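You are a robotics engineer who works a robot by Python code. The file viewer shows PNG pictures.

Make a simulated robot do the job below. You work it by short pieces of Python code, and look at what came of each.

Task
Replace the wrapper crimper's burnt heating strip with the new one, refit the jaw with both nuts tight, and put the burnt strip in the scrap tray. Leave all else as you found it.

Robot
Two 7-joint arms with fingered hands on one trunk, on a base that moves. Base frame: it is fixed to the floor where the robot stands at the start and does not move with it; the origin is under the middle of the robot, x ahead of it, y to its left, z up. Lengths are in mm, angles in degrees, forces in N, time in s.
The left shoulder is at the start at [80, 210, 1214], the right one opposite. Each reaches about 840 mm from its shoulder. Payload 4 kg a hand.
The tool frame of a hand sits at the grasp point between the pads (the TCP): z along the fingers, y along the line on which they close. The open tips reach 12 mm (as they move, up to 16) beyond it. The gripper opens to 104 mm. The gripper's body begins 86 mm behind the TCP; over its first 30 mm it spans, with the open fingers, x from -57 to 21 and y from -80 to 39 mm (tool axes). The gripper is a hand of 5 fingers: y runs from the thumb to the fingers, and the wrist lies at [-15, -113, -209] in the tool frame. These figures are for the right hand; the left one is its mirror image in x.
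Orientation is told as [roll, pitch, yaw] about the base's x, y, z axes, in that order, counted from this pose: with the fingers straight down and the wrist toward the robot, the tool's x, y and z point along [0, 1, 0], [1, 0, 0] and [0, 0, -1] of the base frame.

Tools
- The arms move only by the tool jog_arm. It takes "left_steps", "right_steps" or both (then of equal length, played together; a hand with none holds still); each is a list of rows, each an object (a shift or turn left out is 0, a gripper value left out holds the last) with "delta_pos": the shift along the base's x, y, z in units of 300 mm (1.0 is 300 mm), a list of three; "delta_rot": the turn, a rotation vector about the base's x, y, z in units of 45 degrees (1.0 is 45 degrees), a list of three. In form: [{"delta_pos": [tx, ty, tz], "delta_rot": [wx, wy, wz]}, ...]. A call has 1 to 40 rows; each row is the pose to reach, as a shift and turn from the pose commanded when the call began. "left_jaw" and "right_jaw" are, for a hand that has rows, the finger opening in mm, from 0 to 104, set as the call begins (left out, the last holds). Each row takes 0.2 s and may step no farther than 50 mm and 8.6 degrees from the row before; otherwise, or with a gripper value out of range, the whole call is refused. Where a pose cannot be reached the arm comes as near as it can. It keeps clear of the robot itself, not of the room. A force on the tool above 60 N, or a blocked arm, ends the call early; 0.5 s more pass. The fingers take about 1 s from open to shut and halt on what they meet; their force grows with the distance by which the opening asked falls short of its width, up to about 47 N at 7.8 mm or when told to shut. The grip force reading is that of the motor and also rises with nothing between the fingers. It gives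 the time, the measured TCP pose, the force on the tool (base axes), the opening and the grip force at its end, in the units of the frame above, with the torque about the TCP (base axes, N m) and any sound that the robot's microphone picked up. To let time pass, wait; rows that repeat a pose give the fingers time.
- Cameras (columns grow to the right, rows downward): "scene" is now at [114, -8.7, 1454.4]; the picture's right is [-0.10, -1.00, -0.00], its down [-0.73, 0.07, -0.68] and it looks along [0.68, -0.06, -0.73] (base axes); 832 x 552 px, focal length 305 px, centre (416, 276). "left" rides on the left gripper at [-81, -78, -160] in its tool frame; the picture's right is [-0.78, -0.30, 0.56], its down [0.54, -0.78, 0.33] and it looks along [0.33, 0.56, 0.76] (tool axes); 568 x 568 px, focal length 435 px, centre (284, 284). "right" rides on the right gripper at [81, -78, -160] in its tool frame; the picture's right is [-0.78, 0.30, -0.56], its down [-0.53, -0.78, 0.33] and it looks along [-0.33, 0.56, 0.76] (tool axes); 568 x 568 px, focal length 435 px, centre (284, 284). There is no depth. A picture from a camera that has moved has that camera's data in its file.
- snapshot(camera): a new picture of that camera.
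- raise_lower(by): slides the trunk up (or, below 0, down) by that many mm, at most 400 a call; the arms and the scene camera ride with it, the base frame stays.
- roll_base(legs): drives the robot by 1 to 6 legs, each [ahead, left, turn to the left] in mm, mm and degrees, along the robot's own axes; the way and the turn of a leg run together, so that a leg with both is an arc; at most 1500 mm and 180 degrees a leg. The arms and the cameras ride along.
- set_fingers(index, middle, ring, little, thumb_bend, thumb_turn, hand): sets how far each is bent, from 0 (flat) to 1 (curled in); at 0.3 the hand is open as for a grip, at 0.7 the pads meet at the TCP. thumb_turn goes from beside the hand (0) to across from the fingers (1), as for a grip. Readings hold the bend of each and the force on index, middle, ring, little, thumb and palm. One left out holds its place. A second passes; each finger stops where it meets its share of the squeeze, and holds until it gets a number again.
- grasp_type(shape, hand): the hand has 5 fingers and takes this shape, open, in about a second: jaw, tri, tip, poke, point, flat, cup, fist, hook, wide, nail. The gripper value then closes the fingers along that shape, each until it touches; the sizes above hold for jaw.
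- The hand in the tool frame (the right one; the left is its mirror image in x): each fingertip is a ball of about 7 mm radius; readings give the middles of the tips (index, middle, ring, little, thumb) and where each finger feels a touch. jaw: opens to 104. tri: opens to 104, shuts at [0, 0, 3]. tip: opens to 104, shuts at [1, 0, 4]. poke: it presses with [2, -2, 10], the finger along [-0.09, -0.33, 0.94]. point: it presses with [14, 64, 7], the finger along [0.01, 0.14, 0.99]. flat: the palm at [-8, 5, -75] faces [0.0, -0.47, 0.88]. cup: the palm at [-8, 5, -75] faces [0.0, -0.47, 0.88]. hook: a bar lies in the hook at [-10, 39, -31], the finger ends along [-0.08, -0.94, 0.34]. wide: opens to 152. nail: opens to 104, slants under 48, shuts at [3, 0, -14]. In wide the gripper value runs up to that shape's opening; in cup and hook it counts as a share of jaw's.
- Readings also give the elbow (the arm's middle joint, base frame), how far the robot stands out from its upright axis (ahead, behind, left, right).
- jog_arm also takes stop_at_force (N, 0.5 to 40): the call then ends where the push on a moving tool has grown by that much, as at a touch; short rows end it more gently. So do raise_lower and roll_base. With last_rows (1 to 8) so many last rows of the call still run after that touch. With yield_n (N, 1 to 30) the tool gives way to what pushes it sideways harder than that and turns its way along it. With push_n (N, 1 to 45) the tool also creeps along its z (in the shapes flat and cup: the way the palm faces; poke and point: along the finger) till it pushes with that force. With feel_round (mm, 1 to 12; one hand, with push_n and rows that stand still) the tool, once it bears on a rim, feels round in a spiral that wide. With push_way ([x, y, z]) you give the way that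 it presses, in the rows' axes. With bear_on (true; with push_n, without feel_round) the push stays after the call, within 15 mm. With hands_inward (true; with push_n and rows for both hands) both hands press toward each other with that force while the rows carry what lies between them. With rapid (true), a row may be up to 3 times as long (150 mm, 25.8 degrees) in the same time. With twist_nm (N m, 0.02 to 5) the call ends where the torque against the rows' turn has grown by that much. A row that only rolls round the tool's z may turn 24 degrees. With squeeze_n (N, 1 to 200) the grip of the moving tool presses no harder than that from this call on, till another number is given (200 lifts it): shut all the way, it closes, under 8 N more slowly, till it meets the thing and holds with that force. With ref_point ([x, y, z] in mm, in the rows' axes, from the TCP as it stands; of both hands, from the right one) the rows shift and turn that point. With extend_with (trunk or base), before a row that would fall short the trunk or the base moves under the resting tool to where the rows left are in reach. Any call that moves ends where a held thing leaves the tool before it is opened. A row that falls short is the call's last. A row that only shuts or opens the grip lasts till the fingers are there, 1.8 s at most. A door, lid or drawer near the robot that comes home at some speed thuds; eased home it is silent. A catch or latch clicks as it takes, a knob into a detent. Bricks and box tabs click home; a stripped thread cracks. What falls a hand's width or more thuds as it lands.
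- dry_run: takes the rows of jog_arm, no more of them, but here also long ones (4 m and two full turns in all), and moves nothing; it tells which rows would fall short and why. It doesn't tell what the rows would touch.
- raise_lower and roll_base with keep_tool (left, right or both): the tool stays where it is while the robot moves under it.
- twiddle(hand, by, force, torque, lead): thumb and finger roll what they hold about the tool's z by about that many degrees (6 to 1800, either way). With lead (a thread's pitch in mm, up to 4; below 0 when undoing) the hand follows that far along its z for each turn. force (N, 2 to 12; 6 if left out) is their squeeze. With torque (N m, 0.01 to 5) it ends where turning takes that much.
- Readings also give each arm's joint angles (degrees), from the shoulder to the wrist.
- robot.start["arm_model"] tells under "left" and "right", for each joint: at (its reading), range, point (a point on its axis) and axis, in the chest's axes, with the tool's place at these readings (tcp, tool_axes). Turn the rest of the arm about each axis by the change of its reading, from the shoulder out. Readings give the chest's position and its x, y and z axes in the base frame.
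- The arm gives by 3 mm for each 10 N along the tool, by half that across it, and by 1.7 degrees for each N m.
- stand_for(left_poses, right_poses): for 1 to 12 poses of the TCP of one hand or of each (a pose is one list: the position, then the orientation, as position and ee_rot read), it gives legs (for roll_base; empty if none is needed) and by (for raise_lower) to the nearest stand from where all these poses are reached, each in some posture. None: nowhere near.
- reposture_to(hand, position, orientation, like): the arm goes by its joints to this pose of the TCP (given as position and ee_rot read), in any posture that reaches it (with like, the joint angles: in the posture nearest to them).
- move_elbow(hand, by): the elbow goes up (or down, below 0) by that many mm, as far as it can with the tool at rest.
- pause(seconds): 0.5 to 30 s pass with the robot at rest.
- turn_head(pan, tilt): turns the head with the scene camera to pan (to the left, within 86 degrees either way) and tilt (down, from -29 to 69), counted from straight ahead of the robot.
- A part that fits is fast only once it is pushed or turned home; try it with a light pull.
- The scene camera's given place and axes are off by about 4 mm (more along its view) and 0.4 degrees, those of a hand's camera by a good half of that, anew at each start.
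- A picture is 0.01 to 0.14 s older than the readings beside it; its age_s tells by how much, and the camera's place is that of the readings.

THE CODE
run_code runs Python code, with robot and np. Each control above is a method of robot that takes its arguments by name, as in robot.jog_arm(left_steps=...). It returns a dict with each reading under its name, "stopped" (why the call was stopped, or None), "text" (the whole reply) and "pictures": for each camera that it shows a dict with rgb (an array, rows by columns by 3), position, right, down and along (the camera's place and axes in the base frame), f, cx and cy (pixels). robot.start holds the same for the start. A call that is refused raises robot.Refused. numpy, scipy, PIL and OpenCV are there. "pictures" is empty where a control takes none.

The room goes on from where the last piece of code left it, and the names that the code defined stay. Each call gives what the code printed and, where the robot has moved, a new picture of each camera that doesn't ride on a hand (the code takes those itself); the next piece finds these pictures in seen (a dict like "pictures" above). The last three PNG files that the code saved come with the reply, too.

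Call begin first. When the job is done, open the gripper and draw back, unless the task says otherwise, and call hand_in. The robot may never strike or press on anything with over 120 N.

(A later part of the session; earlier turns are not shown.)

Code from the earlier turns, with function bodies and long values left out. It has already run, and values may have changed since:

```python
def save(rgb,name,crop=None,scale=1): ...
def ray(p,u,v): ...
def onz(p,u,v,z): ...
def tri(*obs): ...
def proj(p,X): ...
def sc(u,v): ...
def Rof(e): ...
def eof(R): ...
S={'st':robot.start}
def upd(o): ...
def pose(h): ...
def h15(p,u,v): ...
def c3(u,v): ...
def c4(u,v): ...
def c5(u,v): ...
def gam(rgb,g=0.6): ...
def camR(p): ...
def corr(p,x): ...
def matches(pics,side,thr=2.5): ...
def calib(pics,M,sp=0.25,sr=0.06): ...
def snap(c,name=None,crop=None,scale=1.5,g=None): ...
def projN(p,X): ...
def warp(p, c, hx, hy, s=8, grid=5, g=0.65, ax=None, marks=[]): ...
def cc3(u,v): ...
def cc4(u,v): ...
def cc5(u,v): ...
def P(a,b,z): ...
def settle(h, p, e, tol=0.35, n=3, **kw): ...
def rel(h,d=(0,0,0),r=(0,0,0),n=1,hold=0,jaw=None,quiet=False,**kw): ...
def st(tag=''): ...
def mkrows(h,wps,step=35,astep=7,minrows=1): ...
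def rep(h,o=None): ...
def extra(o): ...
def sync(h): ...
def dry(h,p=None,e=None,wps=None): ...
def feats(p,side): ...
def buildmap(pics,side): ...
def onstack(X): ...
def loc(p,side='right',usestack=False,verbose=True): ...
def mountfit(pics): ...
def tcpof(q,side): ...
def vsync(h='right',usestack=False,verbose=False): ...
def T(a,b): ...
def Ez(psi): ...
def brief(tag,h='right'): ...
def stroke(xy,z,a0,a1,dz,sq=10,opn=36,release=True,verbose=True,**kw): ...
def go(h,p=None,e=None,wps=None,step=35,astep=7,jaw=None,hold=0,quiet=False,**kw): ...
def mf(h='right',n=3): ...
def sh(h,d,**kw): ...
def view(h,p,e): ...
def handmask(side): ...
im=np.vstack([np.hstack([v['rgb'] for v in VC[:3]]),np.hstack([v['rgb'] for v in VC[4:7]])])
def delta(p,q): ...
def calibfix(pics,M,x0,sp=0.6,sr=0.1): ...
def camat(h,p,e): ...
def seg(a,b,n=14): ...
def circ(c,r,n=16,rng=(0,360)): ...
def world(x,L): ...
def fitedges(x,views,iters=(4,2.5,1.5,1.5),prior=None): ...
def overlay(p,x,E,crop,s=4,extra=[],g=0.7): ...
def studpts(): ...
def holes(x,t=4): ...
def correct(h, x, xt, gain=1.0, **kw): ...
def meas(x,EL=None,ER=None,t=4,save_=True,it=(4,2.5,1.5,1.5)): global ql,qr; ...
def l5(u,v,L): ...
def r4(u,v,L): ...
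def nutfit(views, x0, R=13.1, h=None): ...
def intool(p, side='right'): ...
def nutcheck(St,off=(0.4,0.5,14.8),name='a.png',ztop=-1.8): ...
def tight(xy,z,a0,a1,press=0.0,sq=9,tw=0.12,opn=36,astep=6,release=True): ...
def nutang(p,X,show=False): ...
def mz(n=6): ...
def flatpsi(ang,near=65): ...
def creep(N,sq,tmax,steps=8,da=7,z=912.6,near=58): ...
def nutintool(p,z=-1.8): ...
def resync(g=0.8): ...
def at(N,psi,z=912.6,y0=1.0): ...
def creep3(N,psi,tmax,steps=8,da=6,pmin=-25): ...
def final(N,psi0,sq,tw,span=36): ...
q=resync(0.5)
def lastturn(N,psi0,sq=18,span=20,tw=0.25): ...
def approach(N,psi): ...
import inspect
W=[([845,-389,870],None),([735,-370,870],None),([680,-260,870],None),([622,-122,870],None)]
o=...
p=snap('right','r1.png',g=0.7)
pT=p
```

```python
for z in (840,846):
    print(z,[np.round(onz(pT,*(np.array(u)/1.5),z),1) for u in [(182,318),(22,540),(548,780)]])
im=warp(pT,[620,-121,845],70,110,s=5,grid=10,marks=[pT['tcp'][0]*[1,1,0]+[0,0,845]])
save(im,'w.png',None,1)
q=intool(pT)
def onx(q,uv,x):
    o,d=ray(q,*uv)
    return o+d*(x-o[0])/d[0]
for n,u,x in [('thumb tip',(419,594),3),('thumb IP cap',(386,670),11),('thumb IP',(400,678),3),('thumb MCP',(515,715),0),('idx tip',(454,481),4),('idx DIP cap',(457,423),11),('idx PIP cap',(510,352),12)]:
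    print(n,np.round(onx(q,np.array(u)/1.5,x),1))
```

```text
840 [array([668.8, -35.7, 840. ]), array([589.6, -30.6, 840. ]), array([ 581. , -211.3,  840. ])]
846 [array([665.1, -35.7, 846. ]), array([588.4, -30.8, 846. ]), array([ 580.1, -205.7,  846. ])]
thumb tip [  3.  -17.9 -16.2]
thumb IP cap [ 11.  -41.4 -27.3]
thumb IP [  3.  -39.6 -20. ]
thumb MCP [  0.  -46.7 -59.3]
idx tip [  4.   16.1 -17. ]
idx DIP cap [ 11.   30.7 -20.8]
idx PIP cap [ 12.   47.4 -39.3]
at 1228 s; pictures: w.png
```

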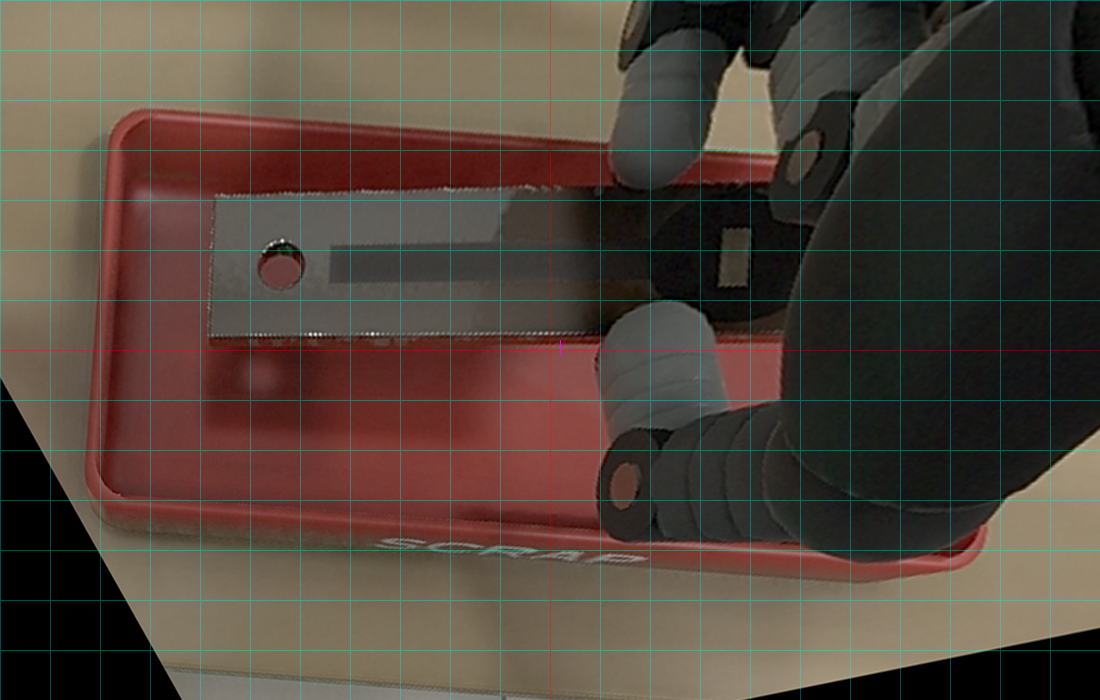

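```python
o=go('right',[623,-122.5,845],[0,0,-4.5],step=6,stop_at_force=2,hold=1)
p=snap('right','r1.png',g=0.7)
if not o['stopped']:
    o=go('right',[623,-122.5,817],None,step=1.5,stop_at_force=1.0)
    print(mf(),S['st']['right_finger forces'],S['st']['right_position'])
    p=snap('right','r2.png',g=0.7)
```

```text
t 1229.5 pos [621.0, -122.3, 843.9] yaw -4.0 F [1.2, -0.1, -0.6] M [-0.01, 0.0, 0.0] w 18.6 ff 5.5 5.5 [[-0.9, 10.9, -7.9], None, None, None, [-1.7, -13.4, -7.6]] 
 t 1231.8 pos [622.5, -123.0, 834.6] yaw -4.1 F [-0.5, -0.9, -0.6] M [-0.03, -0.02, 0.01] w 18.5 ff 5.9 5.8 [[-0.8, 9.9, -9.0], None, None, None, [-1.1, -14.0, -6.0]] STOP stopped in row 9 (right hand): the force on the tool changed by as much as was asked; the commanded pose now lies on the row's line, as far along as the tool got
[-0.21 -0.12  0.08] [6.4, 0.0, 0.1, 0.0, 6.0, 0.0] [622.3, -122.7, 834.5]
at 1233 s; pictures: scene, r1.png, r2.png
```

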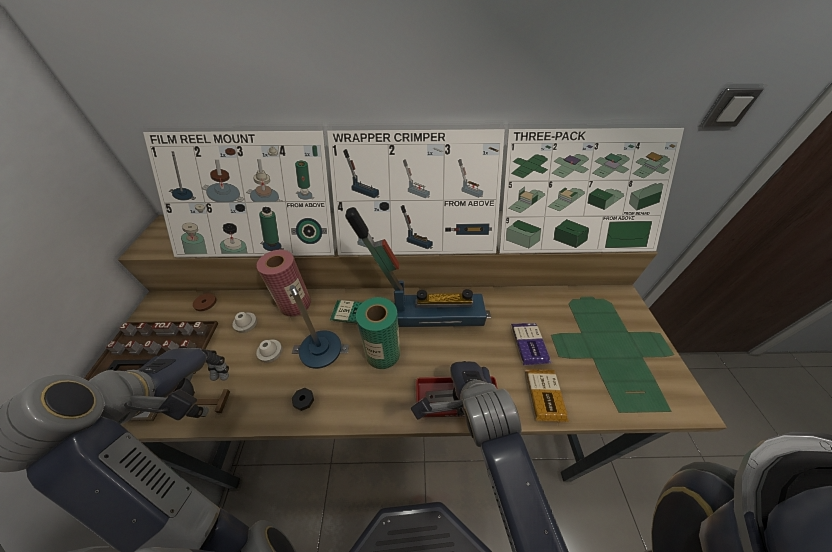

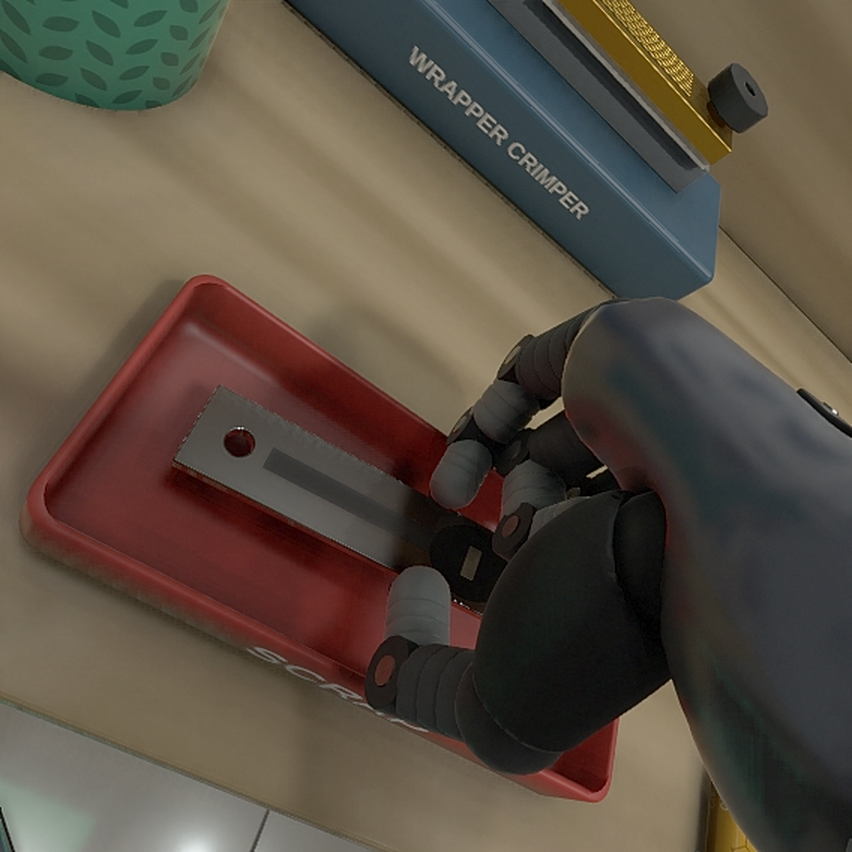

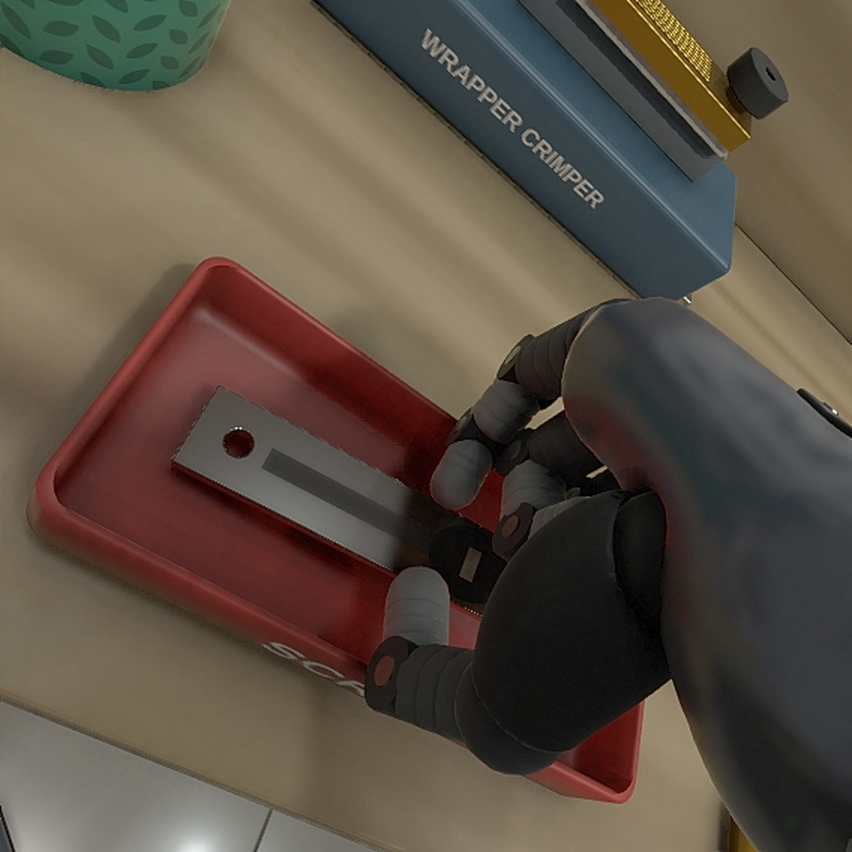

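```python
o=go('right',[623,-122.5,817],None,step=1.0,stop_at_force=1.6)
print(mf(n=5),S['st']['right_finger forces'],S['st']['right_position'])
p=snap('right','r2.png',g=0.7)
for z in (840,846):
    print(z,[np.round(onz(p,*(np.array(u)/1.5),z),1) for u in [(215,258),(30,510),(630,798)]])
```

```text
t 1233.9 pos [622.0, -122.9, 834.5] yaw -4.0 F [-0.5, -0.6, -0.9] M [-0.02, -0.02, 0.03] w 18.3 ff 6.1 5.8 [[0.2, 11.1, -7.8], None, None, None, [-1.8, -13.4, -6.5]] STOP stopped in row 3 (right hand): the force on the tool changed by as much as was asked; the commanded pose now lies on the row's line, as far along as the tool got
[-0.33  0.22  0.46] [5.7, 0.1, 0.0, 0.0, 5.5, 0.0] [621.5, -122.5, 835.2]
840 [array([670.2, -36. , 840. ]), array([589.3, -30.8, 840. ]), array([ 579.7, -214.2,  840. ])]
846 [array([665.6, -36. , 846. ]), array([587.8, -31. , 846. ]), array([ 578.6, -207.2,  846. ])]
at 1235 s; pictures: scene, r2.png
```

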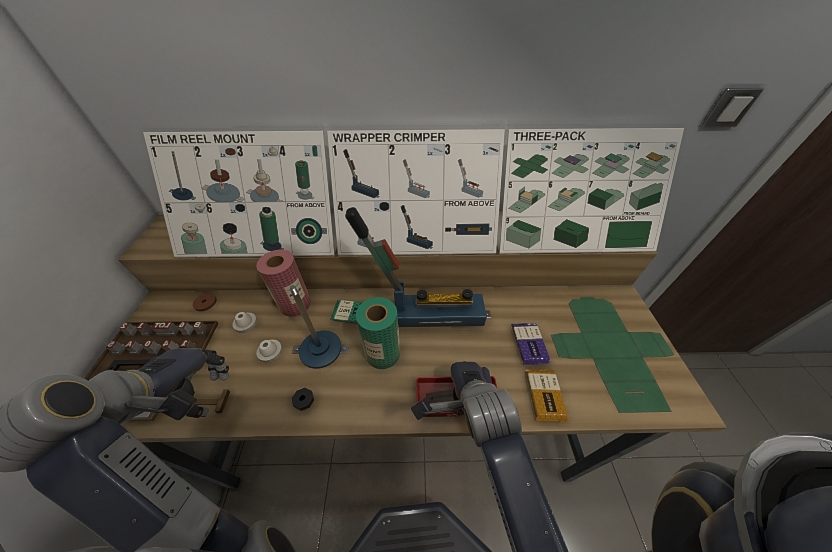

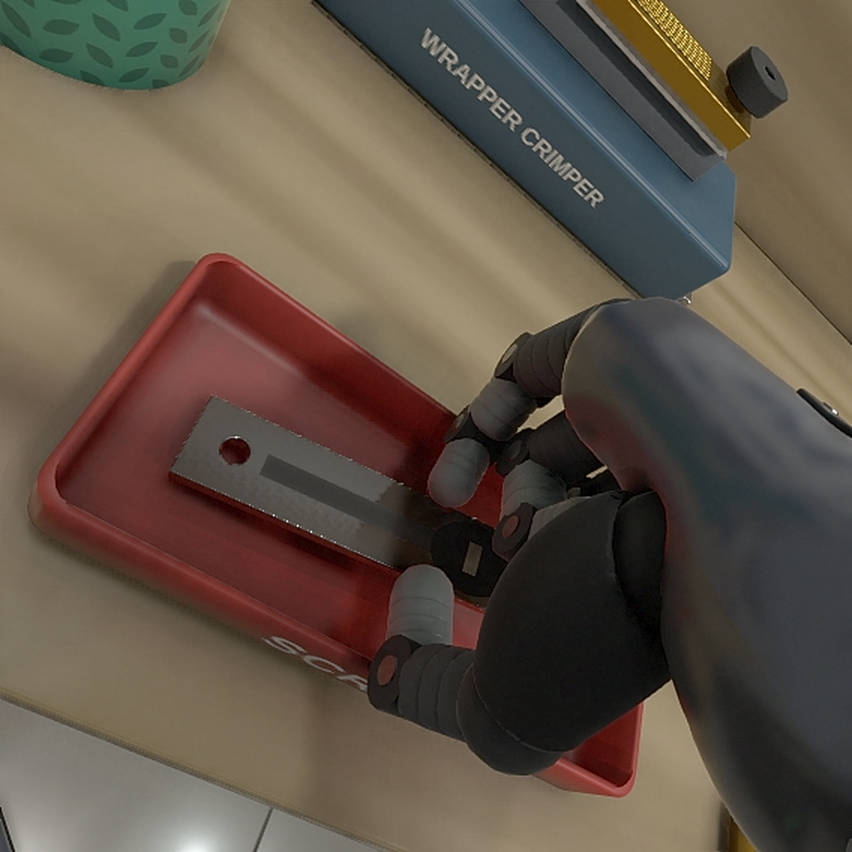

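```python
o=go('right',[620.5,-122.5,837],None,step=2,hold=2)
print(mf(n=4))
o=go('right',hold=5,jaw=27)
print(mf(n=4),S['st']['right_finger forces'],S['st']['right_fingertips'])
print(o['text'][-400:])
p=snap('right','r2.png',g=0.7)
```

```text
t 1236.2 pos [618.4, -123.0, 837.4] yaw -4.1 F [-0.6, -0.3, -0.6] M [-0.01, -0.02, 0.0] w 18.0 ff 4.3 4.6 [[0.0, 11.1, -7.7], None, None, None, [-1.3, -12.8, -6.9]] 
[ 0.2   0.27 -0.18]
 t 1239.3 pos [618.5, -122.9, 837.5] yaw -4.0 F [-0.6, -1.5, 0.0] M [0.0, -0.05, 0.0] w 27.0 ff 0.1 0.0 None 
[-0.11 -0.06  0.15] [0.0, 0.0, 0.0, 0.0, 0.0, 0.0] [[2.2, 20.8, -12.1], [-8.9, -3.9, -47.5], [-25.3, -7.2, -56.3], [-35.8, -8.2, -61.2], [2.4, -21.6, -14.8]]
, -21.7, -59.0, 13.6]
right_elbow: [207.0, -166.2, 1001.5]
right joints allow a turn about the tool's z of: [120.0, -250.0]
trunk travel left (down, up): [-647.0, 193.0]
robot x, y, heading: [252.5, 1.6, 0.0]
stands out: [429.0, 270.0, 406.0, 295.0]
chest position: [254.3, 1.2, 1270.6]
chest axes: [[1.0, -0.0016, -0.0012], [0.0016, 1.0, -0.0005], [0.0012, 0.0005, 1.0]]
head pan, tilt: [-5.0, 46.9]
at 1240 s; pictures: scene, r2.png
```

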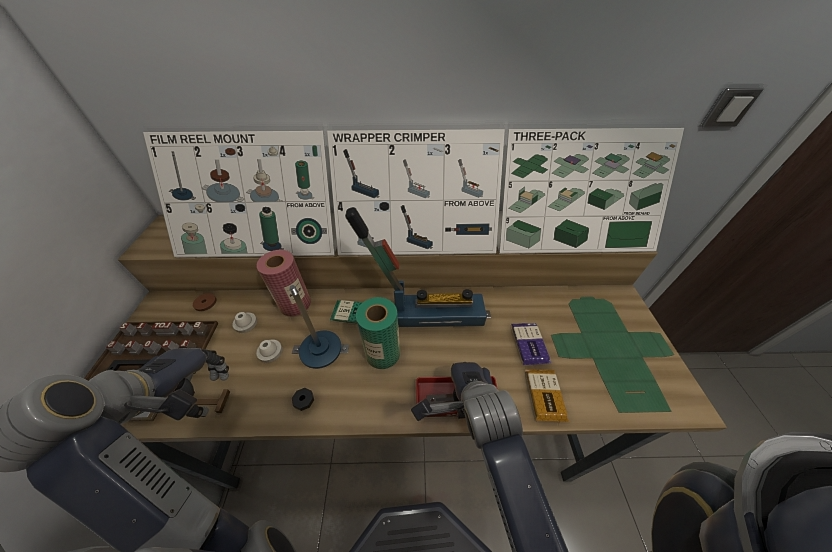

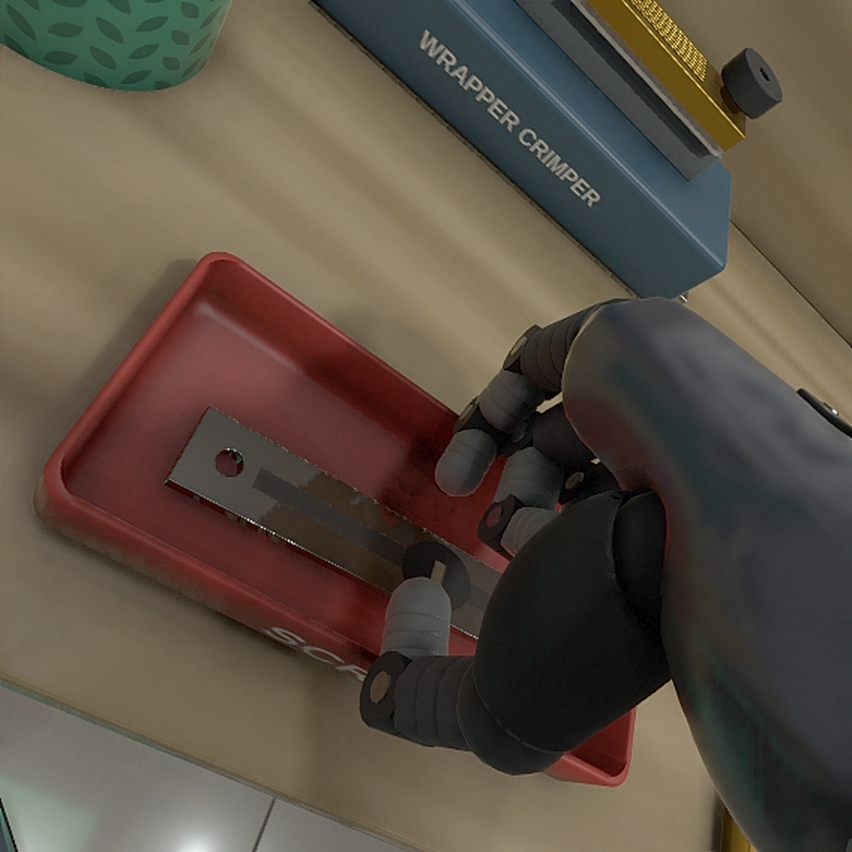

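```python
o=go('right',[620.5,-122.5,870],None,step=8,hold=1)
o=go('right',[650,-150,950],None,step=20,hold=1)
p=snap('right','r1.png',g=0.7)
o=go('right',[640,-330,980],None,step=25,hold=1)
print(S['st']['right_elbow'])
p=snap('scene','s1.png',crop=(300,180,600,440),scale=3.5,g=0.8)
```

```text
t 1241.8 pos [619.3, -121.7, 870.1] yaw -4.0 F [0.3, -0.5, -1.0] M [-0.01, -0.03, -0.01] w 27.0 ff 0.0 0.0 None 
 t 1243.3 pos [648.5, -148.8, 950.6] yaw -4.1 F [0.0, -0.4, -1.6] M [-0.02, 0.01, -0.01] w 27.0 ff 0.0 0.0 None 
 t 1245.5 pos [641.6, -331.4, 982.1] yaw -4.0 F [-0.1, -0.6, 0.4] M [0.0, -0.02, 0.0] w 27.0 ff 0.1 0.0 None 
[347.1, -239.9, 973.0]
at 1246 s; pictures: scene, r1.png, s1.png
```

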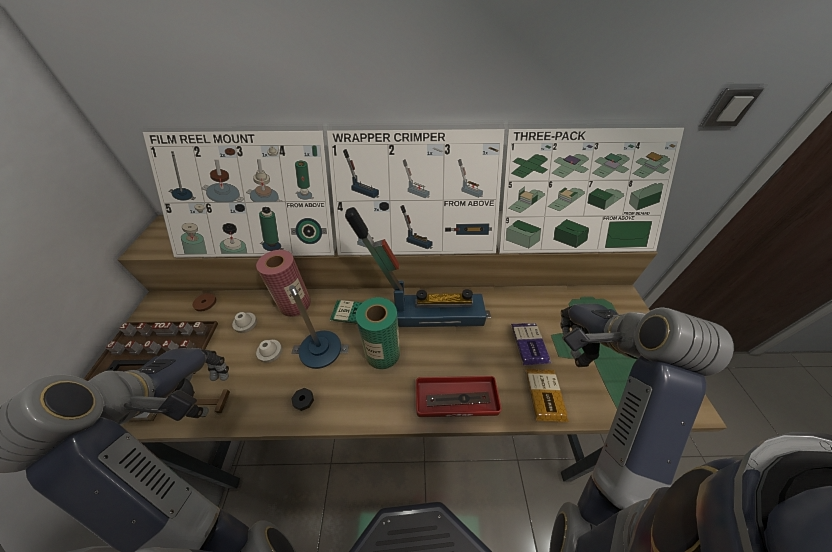

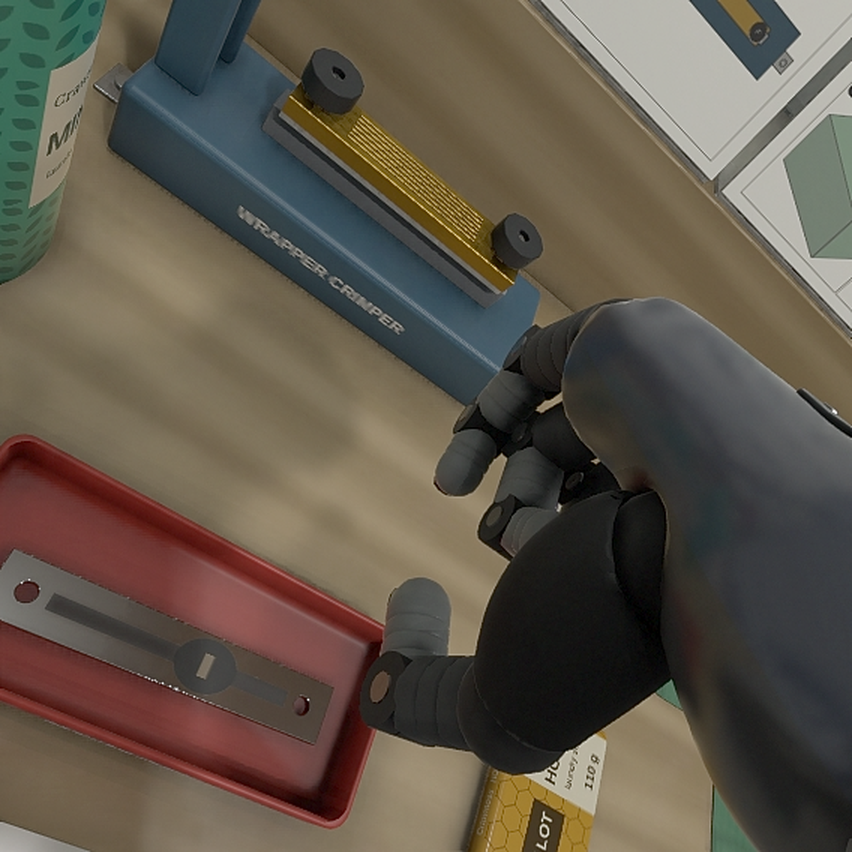

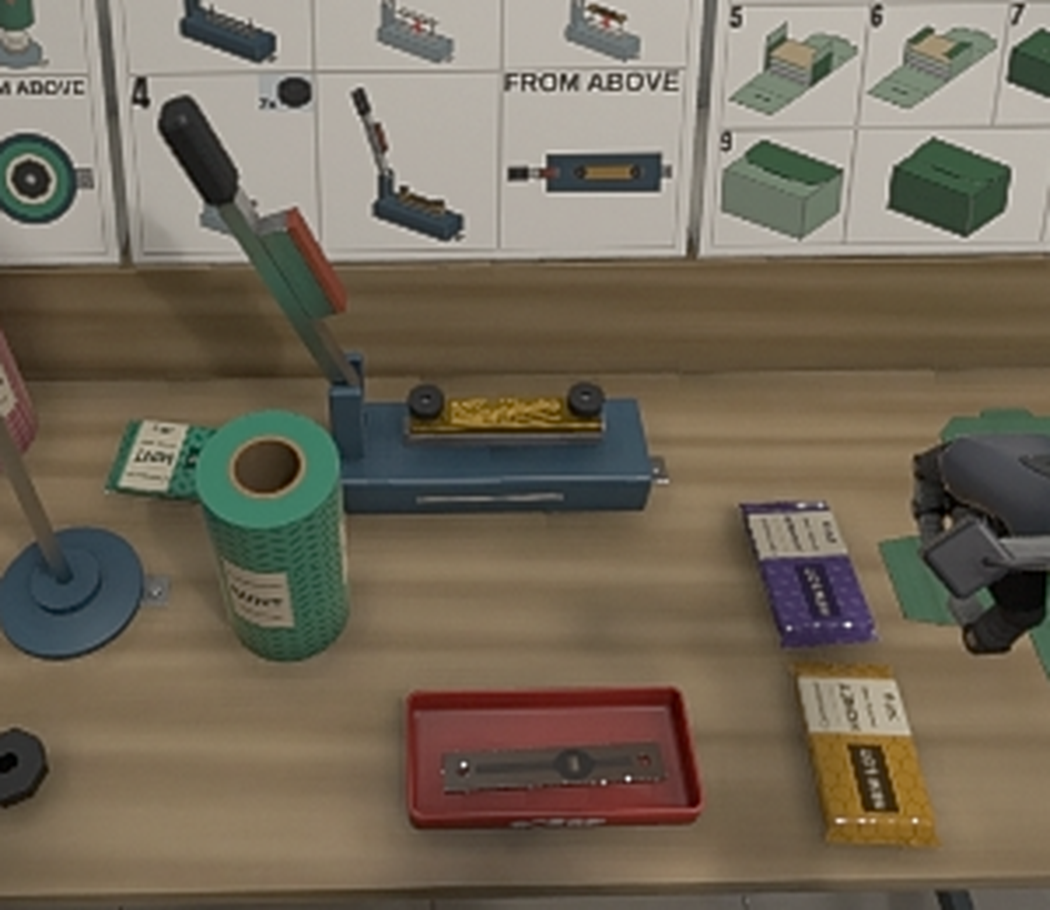

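```python
o=upd(robot.grasp_type(shape='jaw',hand='right'));print(o['stopped'],o['right_gripper_width'])
o=upd(robot.grasp_type(shape='jaw',hand='left'));print(o['stopped'],o['left_gripper_width'])
pn=snap('scene')
o=upd(robot.roll_base(legs=[[-250,0,0]]));print(o['stopped'],o['robot x, y, heading'],o['left_position'],o['right_position'])
p0=robot.start['pictures']['scene']
print(p0['position'],p0['along'])
pe=snap('scene')
print(pe['position'],pe['along'])
a=warp(p0,[760,20,821],230,720,s=1.1,grid=0,g=0.8)
b=warp(pe,[760,20,821],230,720,s=1.1,grid=0,g=0.8)
save(np.vstack([a,b]),'cmp.png',None,1)
```

```text
None 96.1
None 96.2
None [13.0, 1.8, -0.1] [369.4, 331.1, 982.5] [397.2, -330.8, 981.3]
[ 114.    -8.7 1454.4] [ 0.68 -0.06 -0.73]
[ 122.8   -7.1 1511.8] [ 0.68 -0.06 -0.73]
at 1250 s; pictures: scene, cmp.png
```

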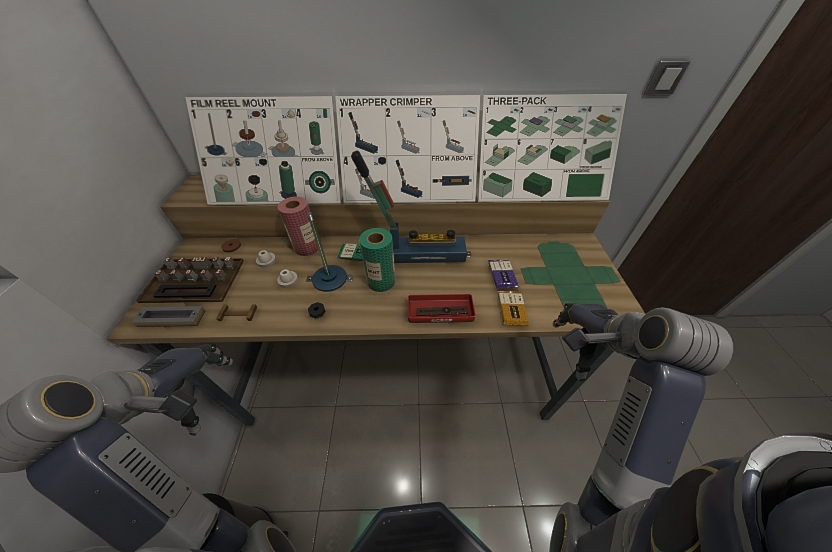

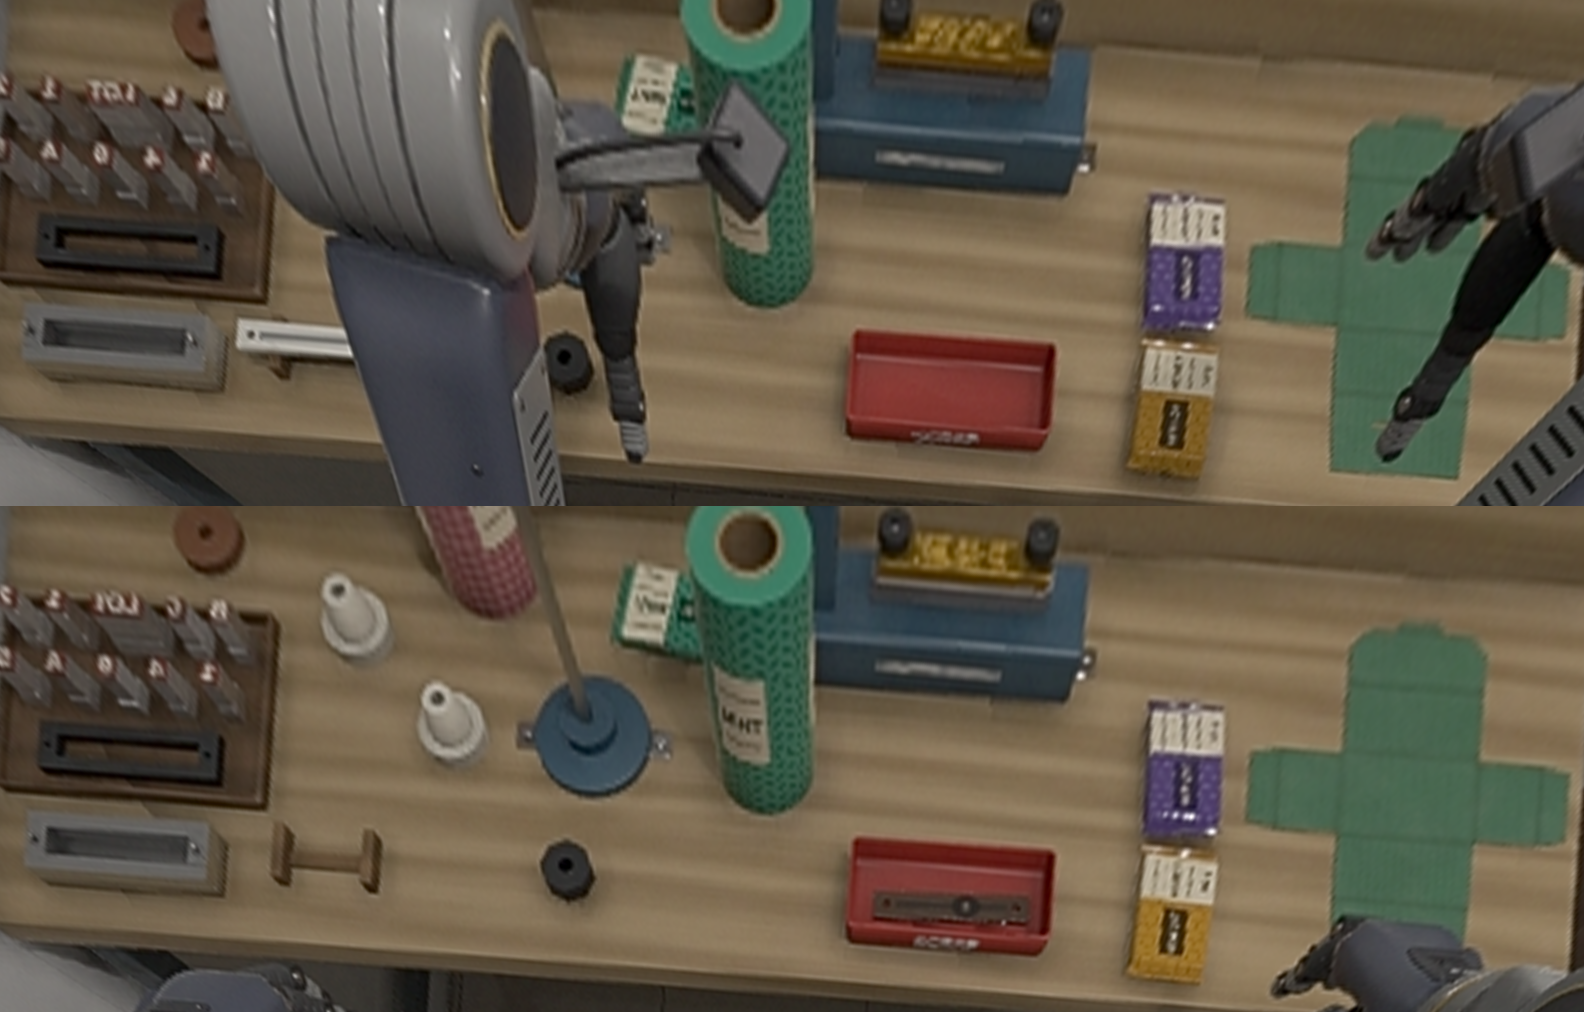

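Request:
hand_in()

```text
Handed in.
```

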